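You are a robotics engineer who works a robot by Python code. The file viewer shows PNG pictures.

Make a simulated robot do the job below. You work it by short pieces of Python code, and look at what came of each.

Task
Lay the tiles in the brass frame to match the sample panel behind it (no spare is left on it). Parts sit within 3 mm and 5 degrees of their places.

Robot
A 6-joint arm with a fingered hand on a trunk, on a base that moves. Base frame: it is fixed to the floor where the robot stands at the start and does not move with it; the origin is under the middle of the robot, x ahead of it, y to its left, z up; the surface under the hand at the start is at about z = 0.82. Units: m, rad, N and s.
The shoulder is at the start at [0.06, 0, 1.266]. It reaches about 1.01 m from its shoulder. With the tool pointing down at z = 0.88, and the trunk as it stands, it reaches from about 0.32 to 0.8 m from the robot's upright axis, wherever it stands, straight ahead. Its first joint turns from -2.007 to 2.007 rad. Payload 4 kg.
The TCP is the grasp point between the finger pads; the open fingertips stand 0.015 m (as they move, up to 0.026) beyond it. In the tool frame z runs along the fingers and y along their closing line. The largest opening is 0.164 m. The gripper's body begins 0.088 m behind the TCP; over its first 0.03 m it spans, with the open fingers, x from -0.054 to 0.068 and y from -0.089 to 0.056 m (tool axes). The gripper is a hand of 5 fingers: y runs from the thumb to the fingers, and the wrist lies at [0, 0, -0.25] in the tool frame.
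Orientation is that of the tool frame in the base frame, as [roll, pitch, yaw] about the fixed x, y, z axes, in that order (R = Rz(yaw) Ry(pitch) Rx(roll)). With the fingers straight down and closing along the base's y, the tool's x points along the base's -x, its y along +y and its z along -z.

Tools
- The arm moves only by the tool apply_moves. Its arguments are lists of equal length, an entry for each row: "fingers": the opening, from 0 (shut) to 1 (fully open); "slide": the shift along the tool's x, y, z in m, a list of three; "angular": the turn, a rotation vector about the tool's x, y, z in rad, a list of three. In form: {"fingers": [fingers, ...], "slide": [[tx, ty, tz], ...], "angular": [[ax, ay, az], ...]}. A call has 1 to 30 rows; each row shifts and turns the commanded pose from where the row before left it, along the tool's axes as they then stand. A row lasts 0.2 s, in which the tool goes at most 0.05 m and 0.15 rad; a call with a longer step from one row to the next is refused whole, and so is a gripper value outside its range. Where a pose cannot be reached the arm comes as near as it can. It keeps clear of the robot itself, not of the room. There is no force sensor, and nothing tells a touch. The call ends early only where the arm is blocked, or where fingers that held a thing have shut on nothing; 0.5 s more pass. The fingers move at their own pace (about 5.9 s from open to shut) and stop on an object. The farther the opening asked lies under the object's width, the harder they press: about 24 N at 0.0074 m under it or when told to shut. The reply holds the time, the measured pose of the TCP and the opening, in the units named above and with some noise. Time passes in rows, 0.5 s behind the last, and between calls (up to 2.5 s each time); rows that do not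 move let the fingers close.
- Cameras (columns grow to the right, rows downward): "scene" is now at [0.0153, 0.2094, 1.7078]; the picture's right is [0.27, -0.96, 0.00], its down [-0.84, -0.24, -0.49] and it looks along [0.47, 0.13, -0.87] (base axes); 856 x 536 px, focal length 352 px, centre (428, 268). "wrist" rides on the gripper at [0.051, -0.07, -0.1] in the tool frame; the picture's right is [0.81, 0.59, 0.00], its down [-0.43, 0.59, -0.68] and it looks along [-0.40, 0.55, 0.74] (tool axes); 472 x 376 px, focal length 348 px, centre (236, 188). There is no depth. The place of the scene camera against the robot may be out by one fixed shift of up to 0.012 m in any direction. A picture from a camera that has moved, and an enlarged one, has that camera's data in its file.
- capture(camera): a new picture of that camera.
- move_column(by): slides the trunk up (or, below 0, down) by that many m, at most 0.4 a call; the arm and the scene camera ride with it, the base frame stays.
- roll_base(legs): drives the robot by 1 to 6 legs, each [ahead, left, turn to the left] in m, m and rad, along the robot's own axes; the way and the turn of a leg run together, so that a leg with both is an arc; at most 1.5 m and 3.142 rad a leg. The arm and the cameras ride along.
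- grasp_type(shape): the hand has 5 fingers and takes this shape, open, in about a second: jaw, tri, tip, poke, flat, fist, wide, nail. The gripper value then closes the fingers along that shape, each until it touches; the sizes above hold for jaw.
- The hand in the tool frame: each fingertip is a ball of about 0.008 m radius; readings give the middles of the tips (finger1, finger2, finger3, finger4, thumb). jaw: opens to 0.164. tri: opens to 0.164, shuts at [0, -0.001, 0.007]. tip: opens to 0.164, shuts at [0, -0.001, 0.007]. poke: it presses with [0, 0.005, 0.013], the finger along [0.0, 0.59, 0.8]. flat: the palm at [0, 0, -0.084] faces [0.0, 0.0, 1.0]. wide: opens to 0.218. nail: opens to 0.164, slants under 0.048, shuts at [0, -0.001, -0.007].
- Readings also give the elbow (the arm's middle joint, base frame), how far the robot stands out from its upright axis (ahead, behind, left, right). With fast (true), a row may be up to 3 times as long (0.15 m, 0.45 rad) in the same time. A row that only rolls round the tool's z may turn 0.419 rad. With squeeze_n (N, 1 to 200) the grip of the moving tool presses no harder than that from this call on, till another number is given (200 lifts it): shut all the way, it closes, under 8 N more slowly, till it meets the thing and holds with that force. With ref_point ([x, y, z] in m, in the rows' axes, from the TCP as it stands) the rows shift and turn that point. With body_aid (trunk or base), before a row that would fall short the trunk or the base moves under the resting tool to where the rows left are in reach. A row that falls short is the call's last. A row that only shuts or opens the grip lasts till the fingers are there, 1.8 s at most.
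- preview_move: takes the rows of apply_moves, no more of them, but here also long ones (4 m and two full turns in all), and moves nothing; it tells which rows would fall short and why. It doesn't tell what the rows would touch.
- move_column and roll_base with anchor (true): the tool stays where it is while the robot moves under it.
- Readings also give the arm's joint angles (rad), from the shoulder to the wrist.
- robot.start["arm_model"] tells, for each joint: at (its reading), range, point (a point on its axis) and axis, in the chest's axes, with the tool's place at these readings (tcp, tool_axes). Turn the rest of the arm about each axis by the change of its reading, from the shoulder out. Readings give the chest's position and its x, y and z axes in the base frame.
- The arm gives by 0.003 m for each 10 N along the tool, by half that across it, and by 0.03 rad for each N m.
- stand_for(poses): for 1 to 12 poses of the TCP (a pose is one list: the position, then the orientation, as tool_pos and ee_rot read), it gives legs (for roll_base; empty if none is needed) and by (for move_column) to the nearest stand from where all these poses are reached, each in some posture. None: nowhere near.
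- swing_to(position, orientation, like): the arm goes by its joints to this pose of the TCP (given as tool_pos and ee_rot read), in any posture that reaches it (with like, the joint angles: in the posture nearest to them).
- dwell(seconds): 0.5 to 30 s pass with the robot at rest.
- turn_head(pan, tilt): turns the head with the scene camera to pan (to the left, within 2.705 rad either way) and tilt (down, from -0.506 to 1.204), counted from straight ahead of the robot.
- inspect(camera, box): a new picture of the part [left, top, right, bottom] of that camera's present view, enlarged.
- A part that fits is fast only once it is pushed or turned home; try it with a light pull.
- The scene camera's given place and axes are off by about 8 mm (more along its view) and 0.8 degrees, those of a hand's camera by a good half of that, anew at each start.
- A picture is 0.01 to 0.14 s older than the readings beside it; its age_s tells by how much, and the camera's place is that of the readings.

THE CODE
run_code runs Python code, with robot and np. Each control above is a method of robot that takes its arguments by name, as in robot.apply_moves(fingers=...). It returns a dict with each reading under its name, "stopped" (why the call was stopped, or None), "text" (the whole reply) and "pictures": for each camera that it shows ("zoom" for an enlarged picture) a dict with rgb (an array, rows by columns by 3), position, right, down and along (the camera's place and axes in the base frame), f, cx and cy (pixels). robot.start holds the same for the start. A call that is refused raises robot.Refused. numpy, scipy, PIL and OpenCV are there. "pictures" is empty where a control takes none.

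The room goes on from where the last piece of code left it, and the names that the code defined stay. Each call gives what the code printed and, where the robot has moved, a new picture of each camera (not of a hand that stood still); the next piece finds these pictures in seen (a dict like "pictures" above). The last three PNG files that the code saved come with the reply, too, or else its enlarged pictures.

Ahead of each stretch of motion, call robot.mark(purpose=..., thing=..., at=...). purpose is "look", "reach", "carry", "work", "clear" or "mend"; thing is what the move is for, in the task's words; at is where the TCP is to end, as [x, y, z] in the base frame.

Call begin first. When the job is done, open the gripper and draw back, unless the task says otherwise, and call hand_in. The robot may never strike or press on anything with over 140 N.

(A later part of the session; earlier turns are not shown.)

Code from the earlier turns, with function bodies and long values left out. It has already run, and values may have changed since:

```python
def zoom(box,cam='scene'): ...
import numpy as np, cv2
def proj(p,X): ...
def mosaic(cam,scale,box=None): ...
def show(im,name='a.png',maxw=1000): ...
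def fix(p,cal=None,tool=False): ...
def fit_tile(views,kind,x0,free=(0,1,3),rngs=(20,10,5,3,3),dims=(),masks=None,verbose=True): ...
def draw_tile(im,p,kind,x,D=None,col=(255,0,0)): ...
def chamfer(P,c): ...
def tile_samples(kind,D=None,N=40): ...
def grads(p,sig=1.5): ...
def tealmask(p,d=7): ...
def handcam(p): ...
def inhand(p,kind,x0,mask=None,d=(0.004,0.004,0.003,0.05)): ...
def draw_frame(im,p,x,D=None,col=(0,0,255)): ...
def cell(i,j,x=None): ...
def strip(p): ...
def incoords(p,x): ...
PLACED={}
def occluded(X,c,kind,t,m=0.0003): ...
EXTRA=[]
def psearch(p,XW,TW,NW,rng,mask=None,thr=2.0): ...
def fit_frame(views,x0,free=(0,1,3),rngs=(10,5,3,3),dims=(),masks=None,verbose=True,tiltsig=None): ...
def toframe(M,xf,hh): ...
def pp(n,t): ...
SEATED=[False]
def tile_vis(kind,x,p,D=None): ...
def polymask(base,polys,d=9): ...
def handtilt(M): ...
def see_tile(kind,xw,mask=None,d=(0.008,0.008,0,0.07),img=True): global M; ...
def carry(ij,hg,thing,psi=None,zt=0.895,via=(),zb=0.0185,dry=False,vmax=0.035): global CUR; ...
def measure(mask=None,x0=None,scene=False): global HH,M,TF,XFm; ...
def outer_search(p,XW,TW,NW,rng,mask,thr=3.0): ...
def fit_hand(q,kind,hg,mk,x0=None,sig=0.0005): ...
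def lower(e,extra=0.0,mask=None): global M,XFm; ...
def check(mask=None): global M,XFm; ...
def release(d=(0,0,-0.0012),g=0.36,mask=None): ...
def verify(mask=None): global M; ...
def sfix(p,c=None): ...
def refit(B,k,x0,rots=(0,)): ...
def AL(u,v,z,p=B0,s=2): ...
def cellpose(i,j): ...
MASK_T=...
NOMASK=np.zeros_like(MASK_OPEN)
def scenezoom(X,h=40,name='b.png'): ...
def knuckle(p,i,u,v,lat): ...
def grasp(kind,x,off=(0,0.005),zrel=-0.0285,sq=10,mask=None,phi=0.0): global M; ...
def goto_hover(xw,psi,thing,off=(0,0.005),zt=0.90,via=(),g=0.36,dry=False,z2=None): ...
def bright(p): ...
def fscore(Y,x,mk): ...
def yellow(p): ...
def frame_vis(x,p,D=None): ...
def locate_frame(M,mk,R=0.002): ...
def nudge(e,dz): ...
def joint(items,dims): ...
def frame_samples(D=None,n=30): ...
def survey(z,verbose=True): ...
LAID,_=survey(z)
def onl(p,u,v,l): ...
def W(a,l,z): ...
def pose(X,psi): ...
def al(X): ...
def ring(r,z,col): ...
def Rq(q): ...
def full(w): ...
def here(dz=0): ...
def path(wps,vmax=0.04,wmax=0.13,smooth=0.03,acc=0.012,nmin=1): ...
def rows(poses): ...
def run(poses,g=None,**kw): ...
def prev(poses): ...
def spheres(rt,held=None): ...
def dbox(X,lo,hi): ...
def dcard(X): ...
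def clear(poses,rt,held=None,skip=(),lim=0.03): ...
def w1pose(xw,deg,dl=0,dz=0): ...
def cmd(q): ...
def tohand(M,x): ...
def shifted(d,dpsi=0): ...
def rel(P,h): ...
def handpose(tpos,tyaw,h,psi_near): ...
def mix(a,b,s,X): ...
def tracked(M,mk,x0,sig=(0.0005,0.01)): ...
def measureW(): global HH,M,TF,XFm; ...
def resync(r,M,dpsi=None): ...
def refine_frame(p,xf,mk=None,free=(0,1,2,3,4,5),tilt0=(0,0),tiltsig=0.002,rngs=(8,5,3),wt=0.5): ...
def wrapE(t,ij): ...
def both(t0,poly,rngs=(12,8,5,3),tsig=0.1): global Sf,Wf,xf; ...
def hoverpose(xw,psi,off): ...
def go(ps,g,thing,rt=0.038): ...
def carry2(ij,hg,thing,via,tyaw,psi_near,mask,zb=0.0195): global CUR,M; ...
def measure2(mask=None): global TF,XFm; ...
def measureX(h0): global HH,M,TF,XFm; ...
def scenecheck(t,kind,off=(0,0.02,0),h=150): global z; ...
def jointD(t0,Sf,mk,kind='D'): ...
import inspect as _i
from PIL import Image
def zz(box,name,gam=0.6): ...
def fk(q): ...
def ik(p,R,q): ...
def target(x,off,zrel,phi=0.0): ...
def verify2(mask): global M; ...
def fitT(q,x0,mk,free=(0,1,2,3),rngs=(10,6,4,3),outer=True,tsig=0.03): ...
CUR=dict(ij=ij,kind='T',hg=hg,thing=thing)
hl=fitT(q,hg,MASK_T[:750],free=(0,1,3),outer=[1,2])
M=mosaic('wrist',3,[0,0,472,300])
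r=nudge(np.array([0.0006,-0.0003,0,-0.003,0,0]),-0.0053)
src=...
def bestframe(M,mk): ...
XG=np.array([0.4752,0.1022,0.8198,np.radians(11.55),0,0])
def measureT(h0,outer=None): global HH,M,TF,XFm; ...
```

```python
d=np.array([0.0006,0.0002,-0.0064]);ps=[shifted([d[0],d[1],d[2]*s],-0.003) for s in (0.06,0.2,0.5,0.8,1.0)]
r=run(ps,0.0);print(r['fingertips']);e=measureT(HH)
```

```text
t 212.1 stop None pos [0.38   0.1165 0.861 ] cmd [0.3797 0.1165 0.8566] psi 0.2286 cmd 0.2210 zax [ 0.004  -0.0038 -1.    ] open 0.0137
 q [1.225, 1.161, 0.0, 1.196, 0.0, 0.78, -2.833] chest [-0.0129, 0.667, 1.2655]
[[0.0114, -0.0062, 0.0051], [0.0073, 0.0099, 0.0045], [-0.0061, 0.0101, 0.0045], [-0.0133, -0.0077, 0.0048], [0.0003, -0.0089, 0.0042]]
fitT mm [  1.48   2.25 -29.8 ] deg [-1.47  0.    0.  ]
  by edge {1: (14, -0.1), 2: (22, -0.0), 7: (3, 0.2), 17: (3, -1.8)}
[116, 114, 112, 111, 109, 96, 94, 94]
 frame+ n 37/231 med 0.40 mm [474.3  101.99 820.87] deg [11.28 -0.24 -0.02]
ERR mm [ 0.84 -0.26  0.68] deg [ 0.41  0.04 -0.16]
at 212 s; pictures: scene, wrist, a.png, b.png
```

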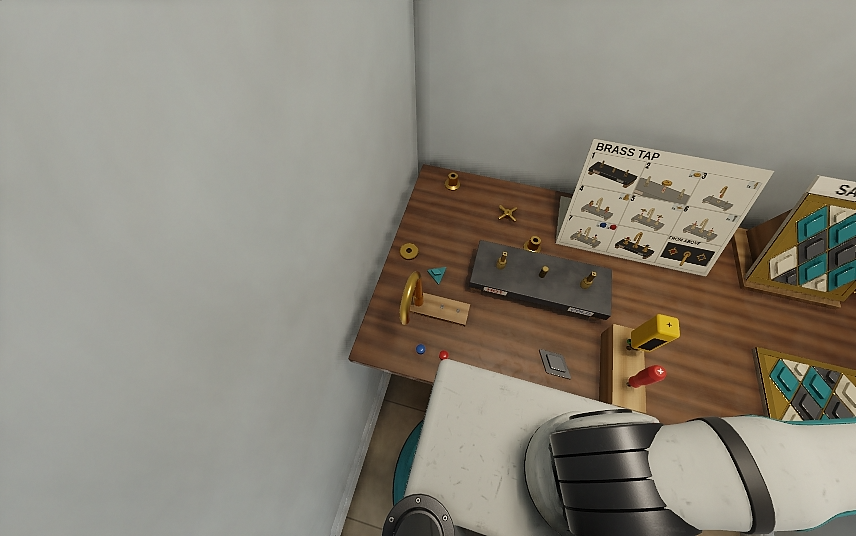

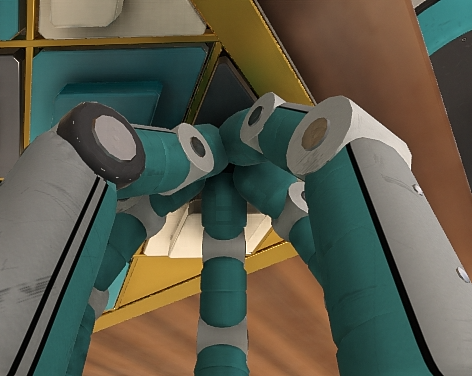

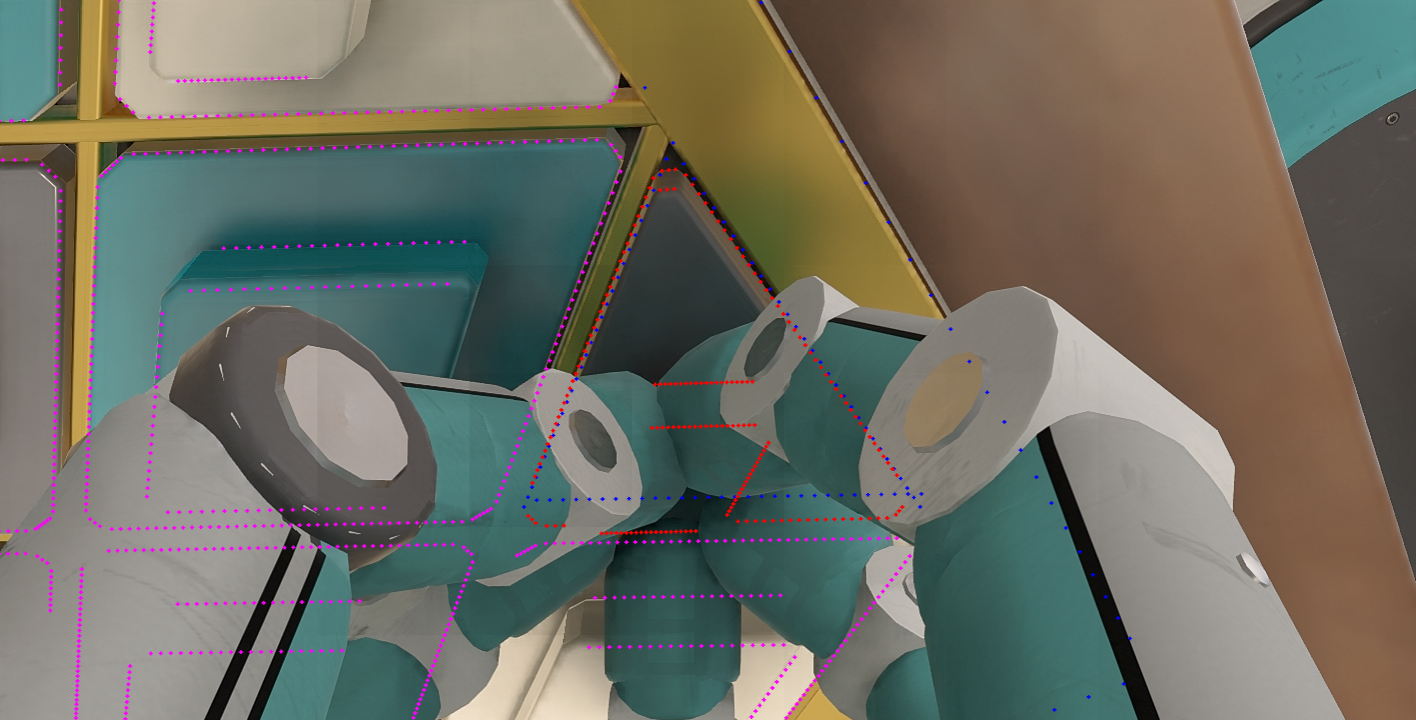

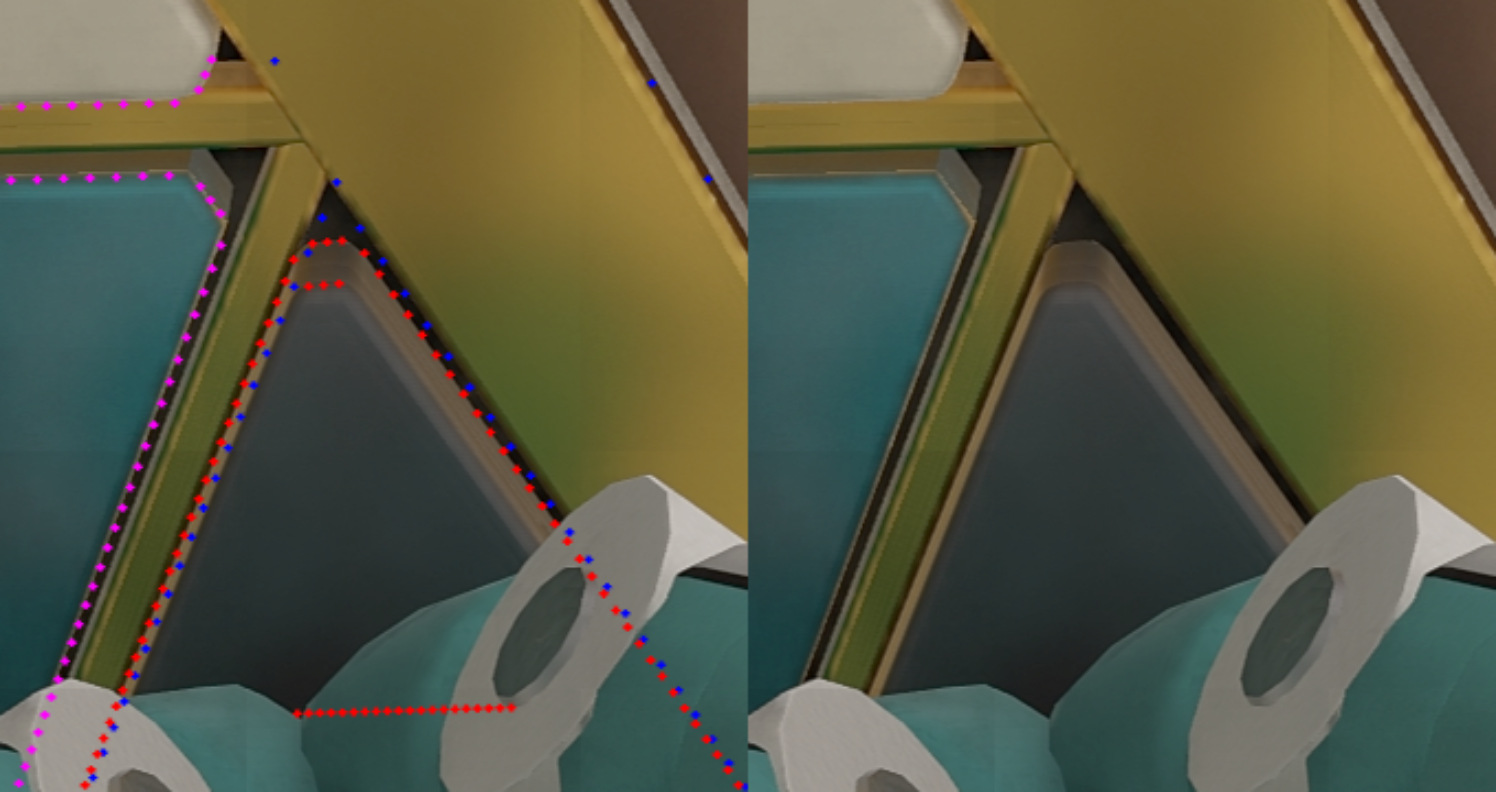

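```python
robot.mark(purpose='clear',thing='grey triangle tile',at=[0.3797,0.1165,0.860])
p=shifted((-0.0002,0,-0.0003));r=run([p,p],[0.0,0.16]);PLACED[CUR['ij']]=CUR['thing'];print(r['fingertips'])
M=mosaic('wrist',3,[0,0,472,300]);EXTRA[:]=[('T',cellpose(-2,1))];xf=bestframe(M,NOMASK[:900]);EXTRA[:]=[];Wf=incoords(fix(M),xf);SEATED[0]=True
im=bright(M);raw=im.copy();draw_tile(im,Wf,'T',cellpose(-2,1));SEATED[0]=False
show(cv2.resize(np.hstack([im[100:620,480:960],raw[100:620,480:960]]),None,fx=1.6,fy=1.6),'a.png',1540)
```

```text
t 213.2 stop None pos [0.3801 0.1166 0.8604] cmd [0.3795 0.1165 0.8563] psi 0.2206 cmd 0.2210 zax [ 0.0025 -0.0021 -1.    ] open 0.0266
 q [1.227, 1.162, 0.0, 1.197, 0.0, 0.778, -2.826] chest [-0.0128, 0.667, 1.2655]
[[0.0205, -0.0056, 0.0065], [0.0117, 0.0171, 0.0069], [-0.0127, 0.0182, 0.0068], [-0.0216, -0.0057, 0.007], [0.0002, -0.0214, 0.0055]]
[179, 177, 176, 163, 152, 138, 136, 124]
 frame+ n 15/297 med 0.26 mm [475.21 101.68 822.03] deg [11.37 -0.09 -0.01]
at 213 s; pictures: scene, wrist, a.png
```

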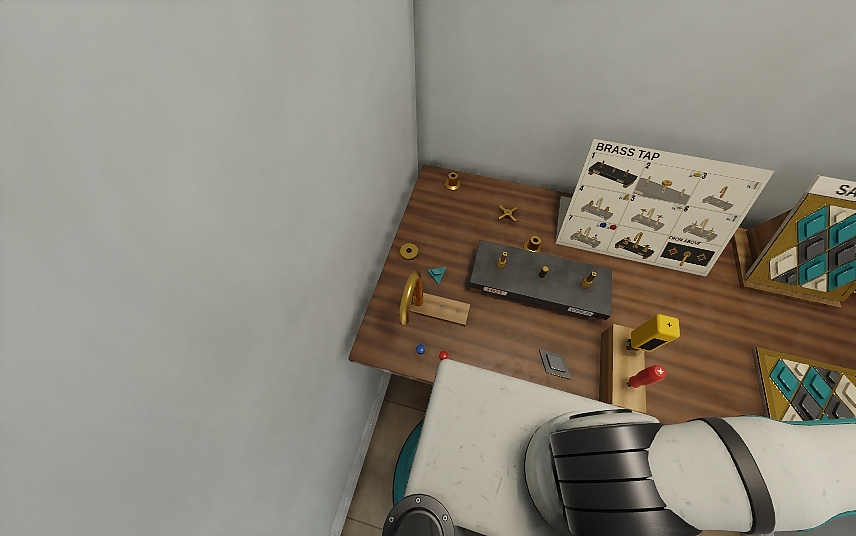

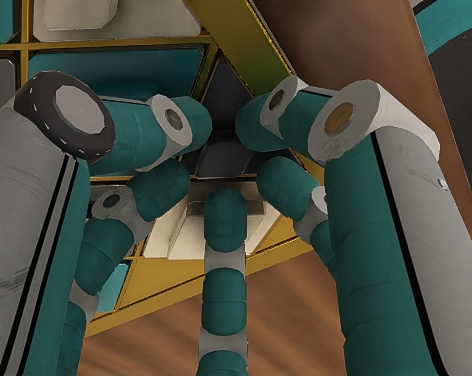

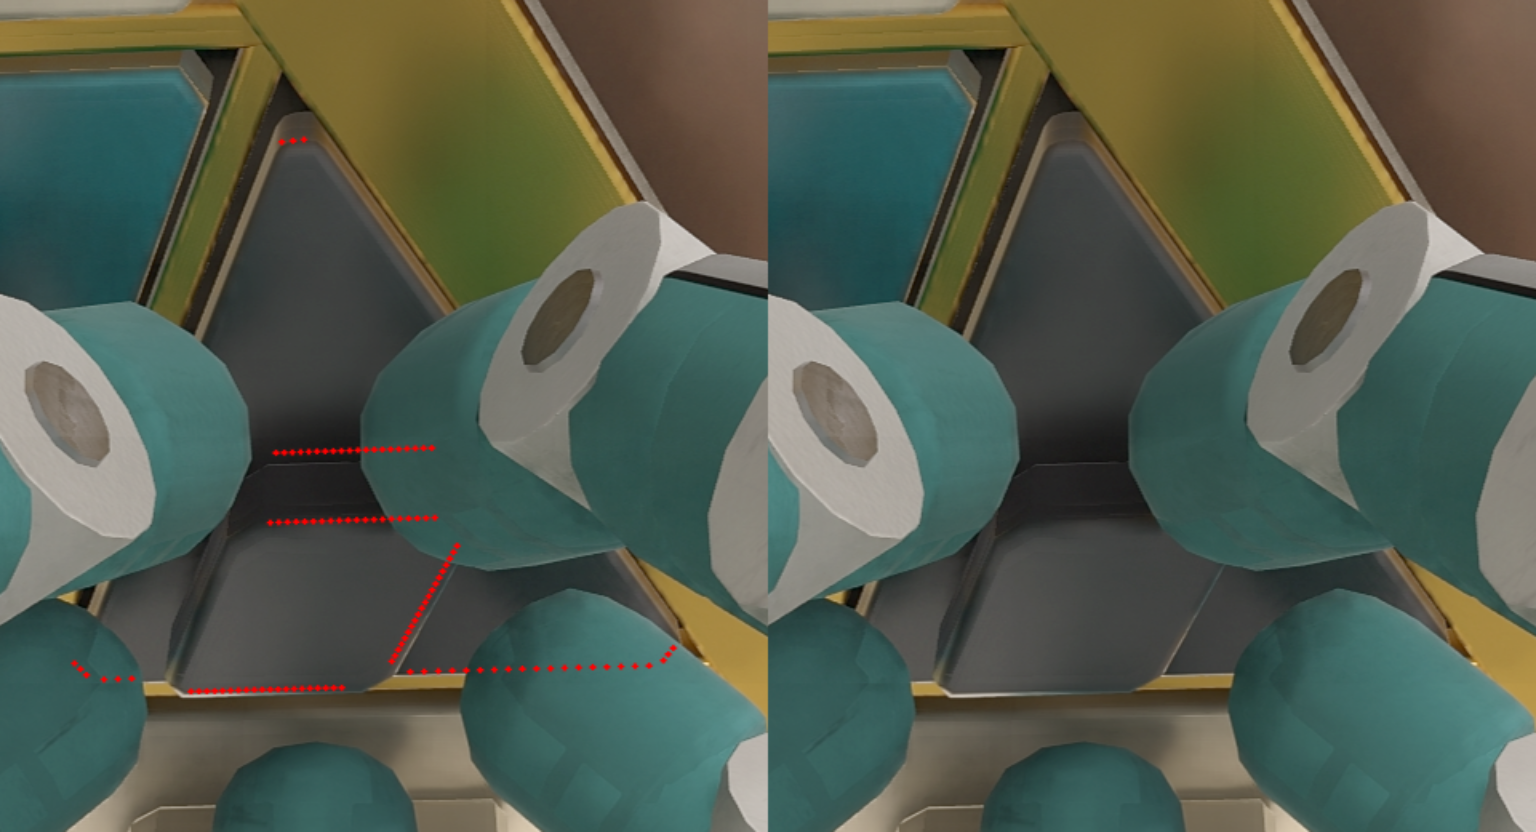

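```python
LAID[(-2,1)]=cellpose(-2,1)
a=np.array(here());t=np.r_[W(0.39,0.21,1.12),-1.70,0,0]
ps=path([mix(a,t,0,np.r_[a[:2],0.93]),t],vmax=0.04,wmax=0.145,acc=0.012,smooth=0.035)
txt=prev(ps);cl=clear(ps[4:],0.095,lim=0.15);print(len(ps),txt[:80],cl,ps[:6,2:4])
assert txt.startswith('every') and min(v[0] for k,v in cl.items())>30
robot.mark(purpose='clear',thing='tiles in the brass frame',at=[float(v) for v in t[:3]])
g=[0.16 if p[2]<0.885 else 1.0 for p in ps];g=[0.16]+g[:-1]
r=run(ps,g);print(r['opening'])
M=mosaic('wrist',3,[0,0,472,376]);show(bright(M),'a.png',1416)
```

```text
18 every row is in reach
fingertips at the last pose, as now bent (base frame): [[0 {'frame': (103.8, 0), 'yellow': (145.7, 0)} [[ 0.8634  0.221 ]
 [ 0.8825  0.221 ]
 [ 0.9134  0.2102]
 [ 0.943   0.0891]
 [ 0.9573 -0.0547]
 [ 0.9715 -0.1985]]
t 217.2 stop None pos [0.3389 0.2839 1.1233] cmd [0.3405 0.2833 1.12  ] psi -1.6966 cmd -1.7000 zax [ 0.0046 -0.0006 -1.    ] open 0.1634
 q [1.126, 0.316, 0.0, 1.909, 0.005, 0.911, -0.81] chest [-0.0138, 0.6666, 1.2662]
0.1634
at 217 s; pictures: scene, wrist, a.png
```

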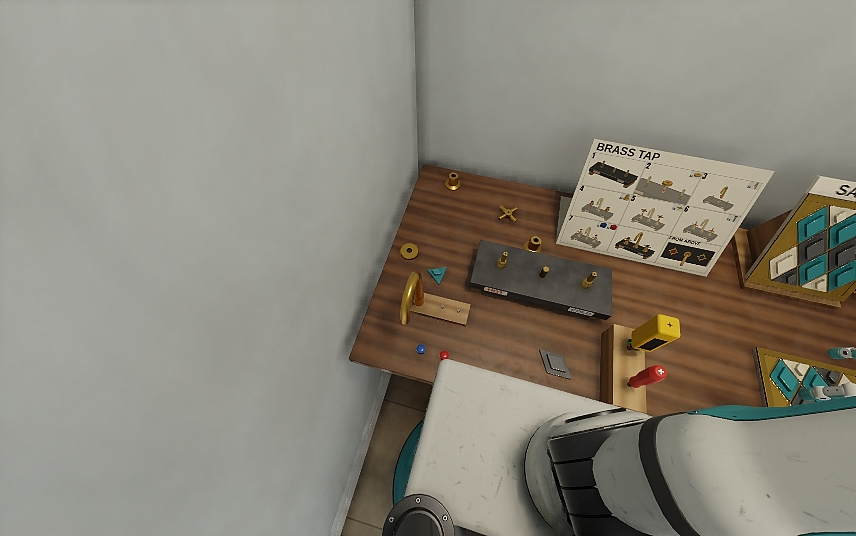

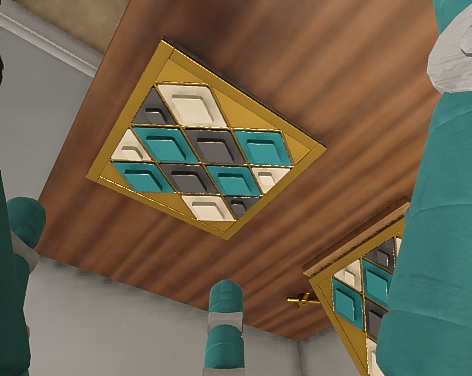

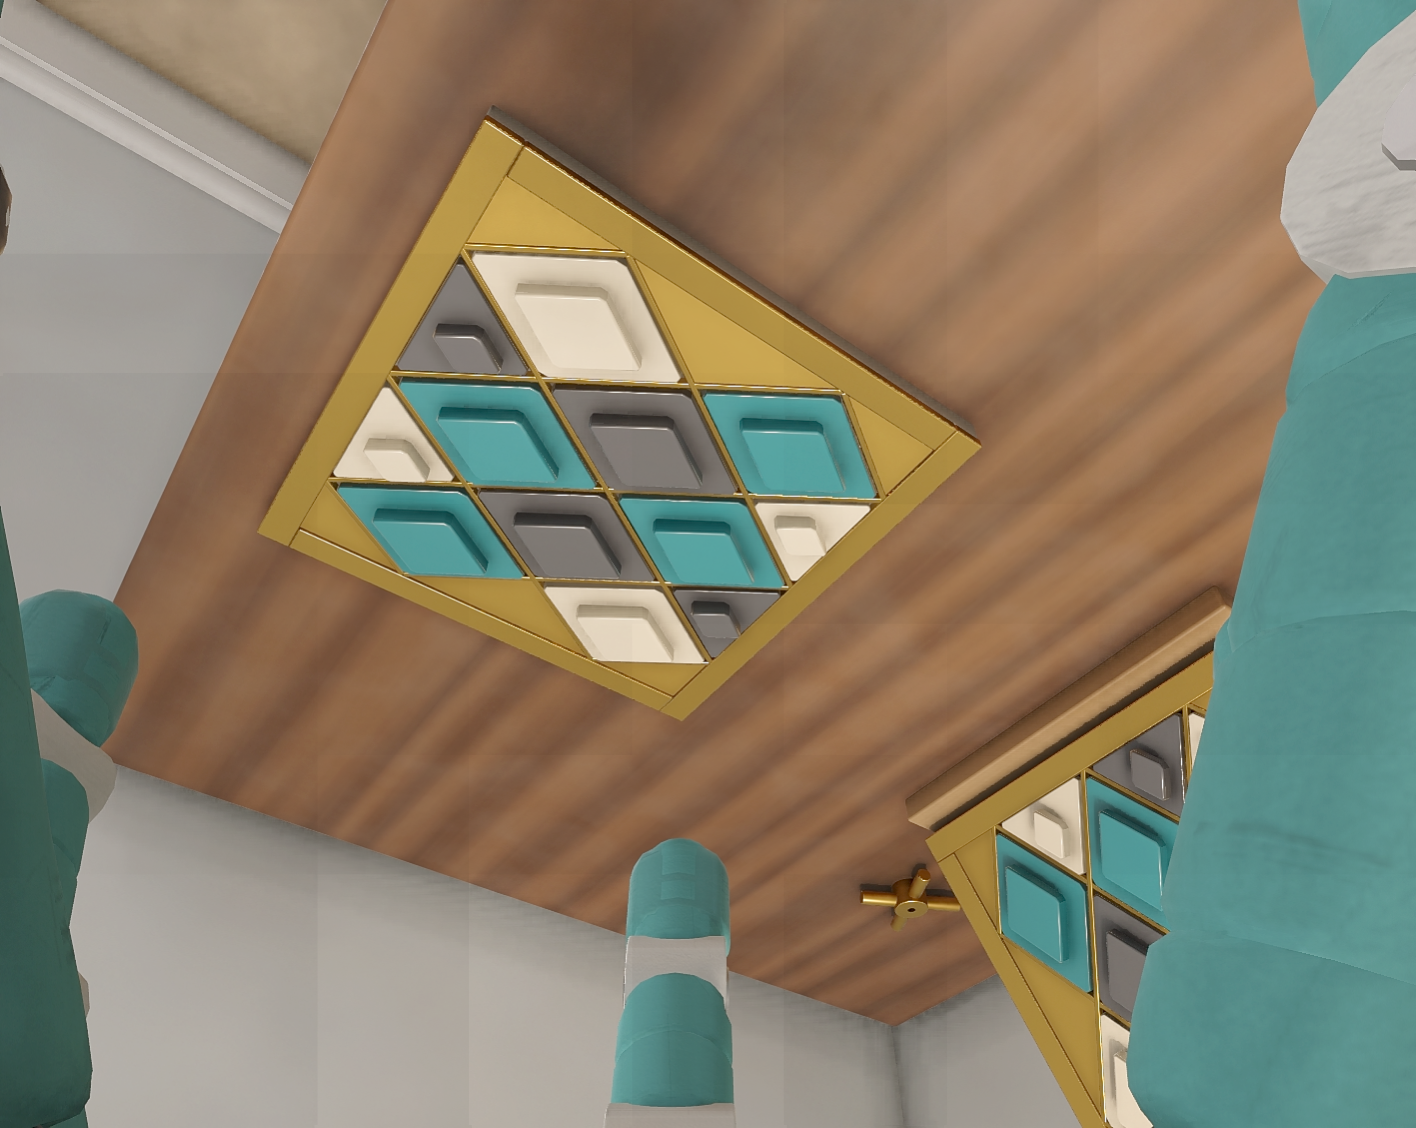

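```python
NM=np.zeros(M['rgb'].shape[:2],np.uint8);xf=bestframe(M,NM);Wf=incoords(fix(M),xf);SEATED[0]=True
for ij in LAID:
    k='D' if abs(ij[0])<2 else 'T';tt=fit_tile([Wf],k,cellpose(*ij),rngs=(3,2,2),verbose=False);pp(str(ij)+' '+PLACED[ij],(tt-cellpose(*ij))[:4])
SEATED[0]=False
A,L=np.meshgrid(np.linspace(0.14,-0.14,700),np.linspace(0.14,-0.14,700),indexing='ij')
uv=proj(Wf,np.c_[A.ravel(),L.ravel(),np.full(A.size,0.016)]).reshape(700,700,2).astype(np.float32)
top=cv2.remap(M['rgb'],uv[...,0]-0.5,uv[...,1]-0.5,cv2.INTER_CUBIC)
Image.fromarray(top).save('a.png')
Image.fromarray(robot.start['pictures']['scene']['rgb']).resize((1284,804)).save('c.png')
show(zoom([700,170,856,315]),'b.png')
```

```text
[775, 740, 731, 713, 697, 693, 691, 687]
 frame+ n 101/1445 med 0.26 mm [473.51  98.78 818.83] deg [11.4  -0.02  0.17]
(-1, 2) W1 mm [-0.71  0.36  0.  ] deg [-0.34]
(-1, 0) teal diamond tile mm [ 0.24 -0.32  0.  ] deg [0.01]
(1, 0) teal diamond tile mm [0.9  0.38 0.  ] deg [-0.45]
(-2, -1) white triangle tile mm [-0.65  0.9   0.  ] deg [-0.5]
(0, -1) grey diamond tile mm [-0.03  0.37  0.  ] deg [0.21]
(2, -1) grey triangle tile mm [-1.03  0.53  0.  ] deg [0.14]
(1, -2) white diamond tile mm [-0.05  0.61  0.  ] deg [0.62]
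(-1, -2) teal diamond tile mm [0.41 0.2  0.  ] deg [-0.09]
(2, 1) w1 mm [-1.12  0.64  0.  ] deg [0.47]
(1, 2) teal diamond tile mm [-0.32  0.39  0.  ] deg [-0.35]
(0, 1) grey diamond tile mm [ 0.34 -0.61  0.  ] deg [-0.31]
(-2, 1) grey triangle tile mm [-0.37  0.42  0.  ] deg [-0.11]
at 217 s; pictures: a.png, c.png, b.png
```

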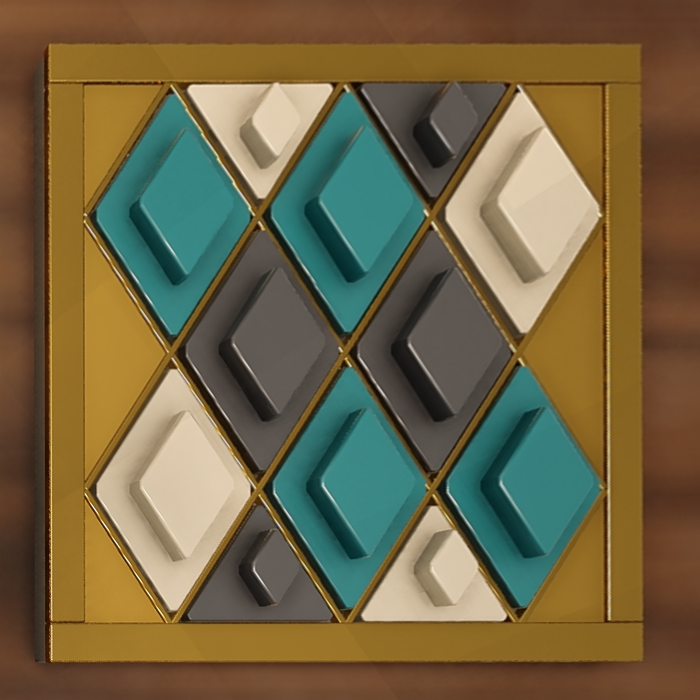

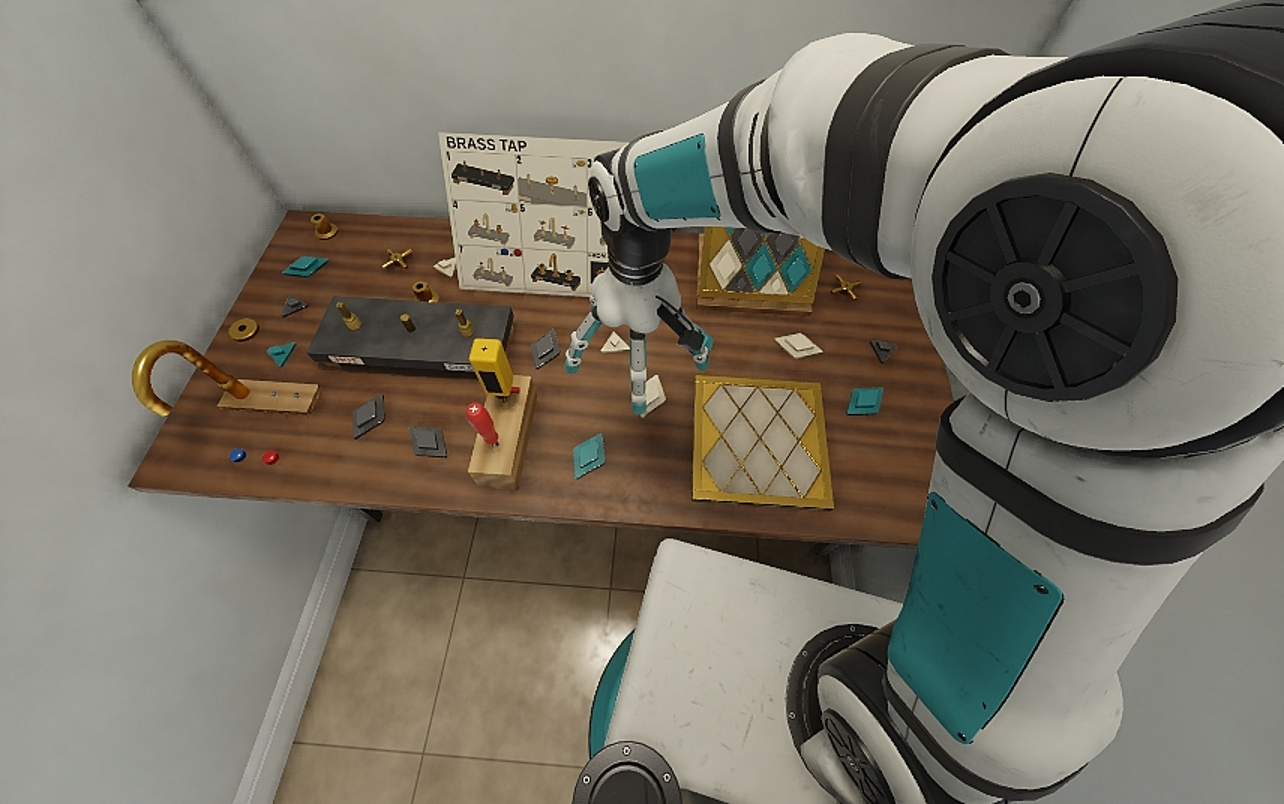

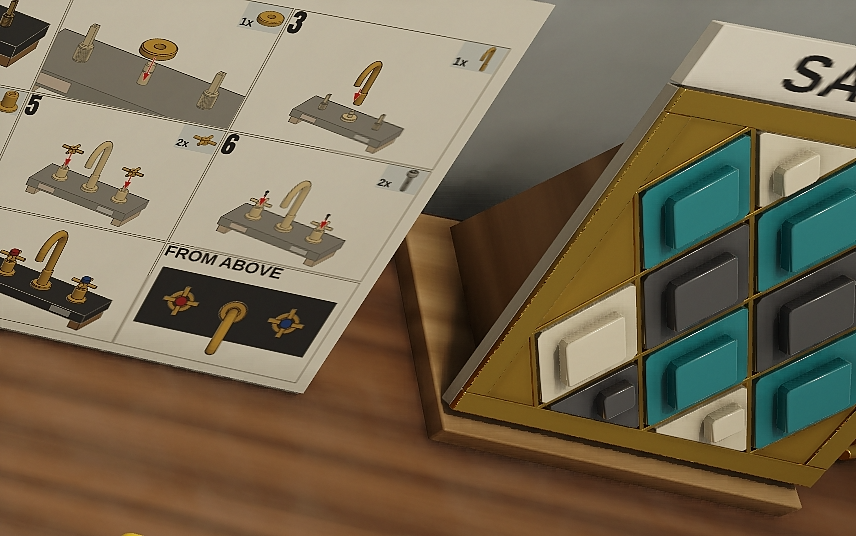

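Request:
hand_in()

```text
Handed in.
```

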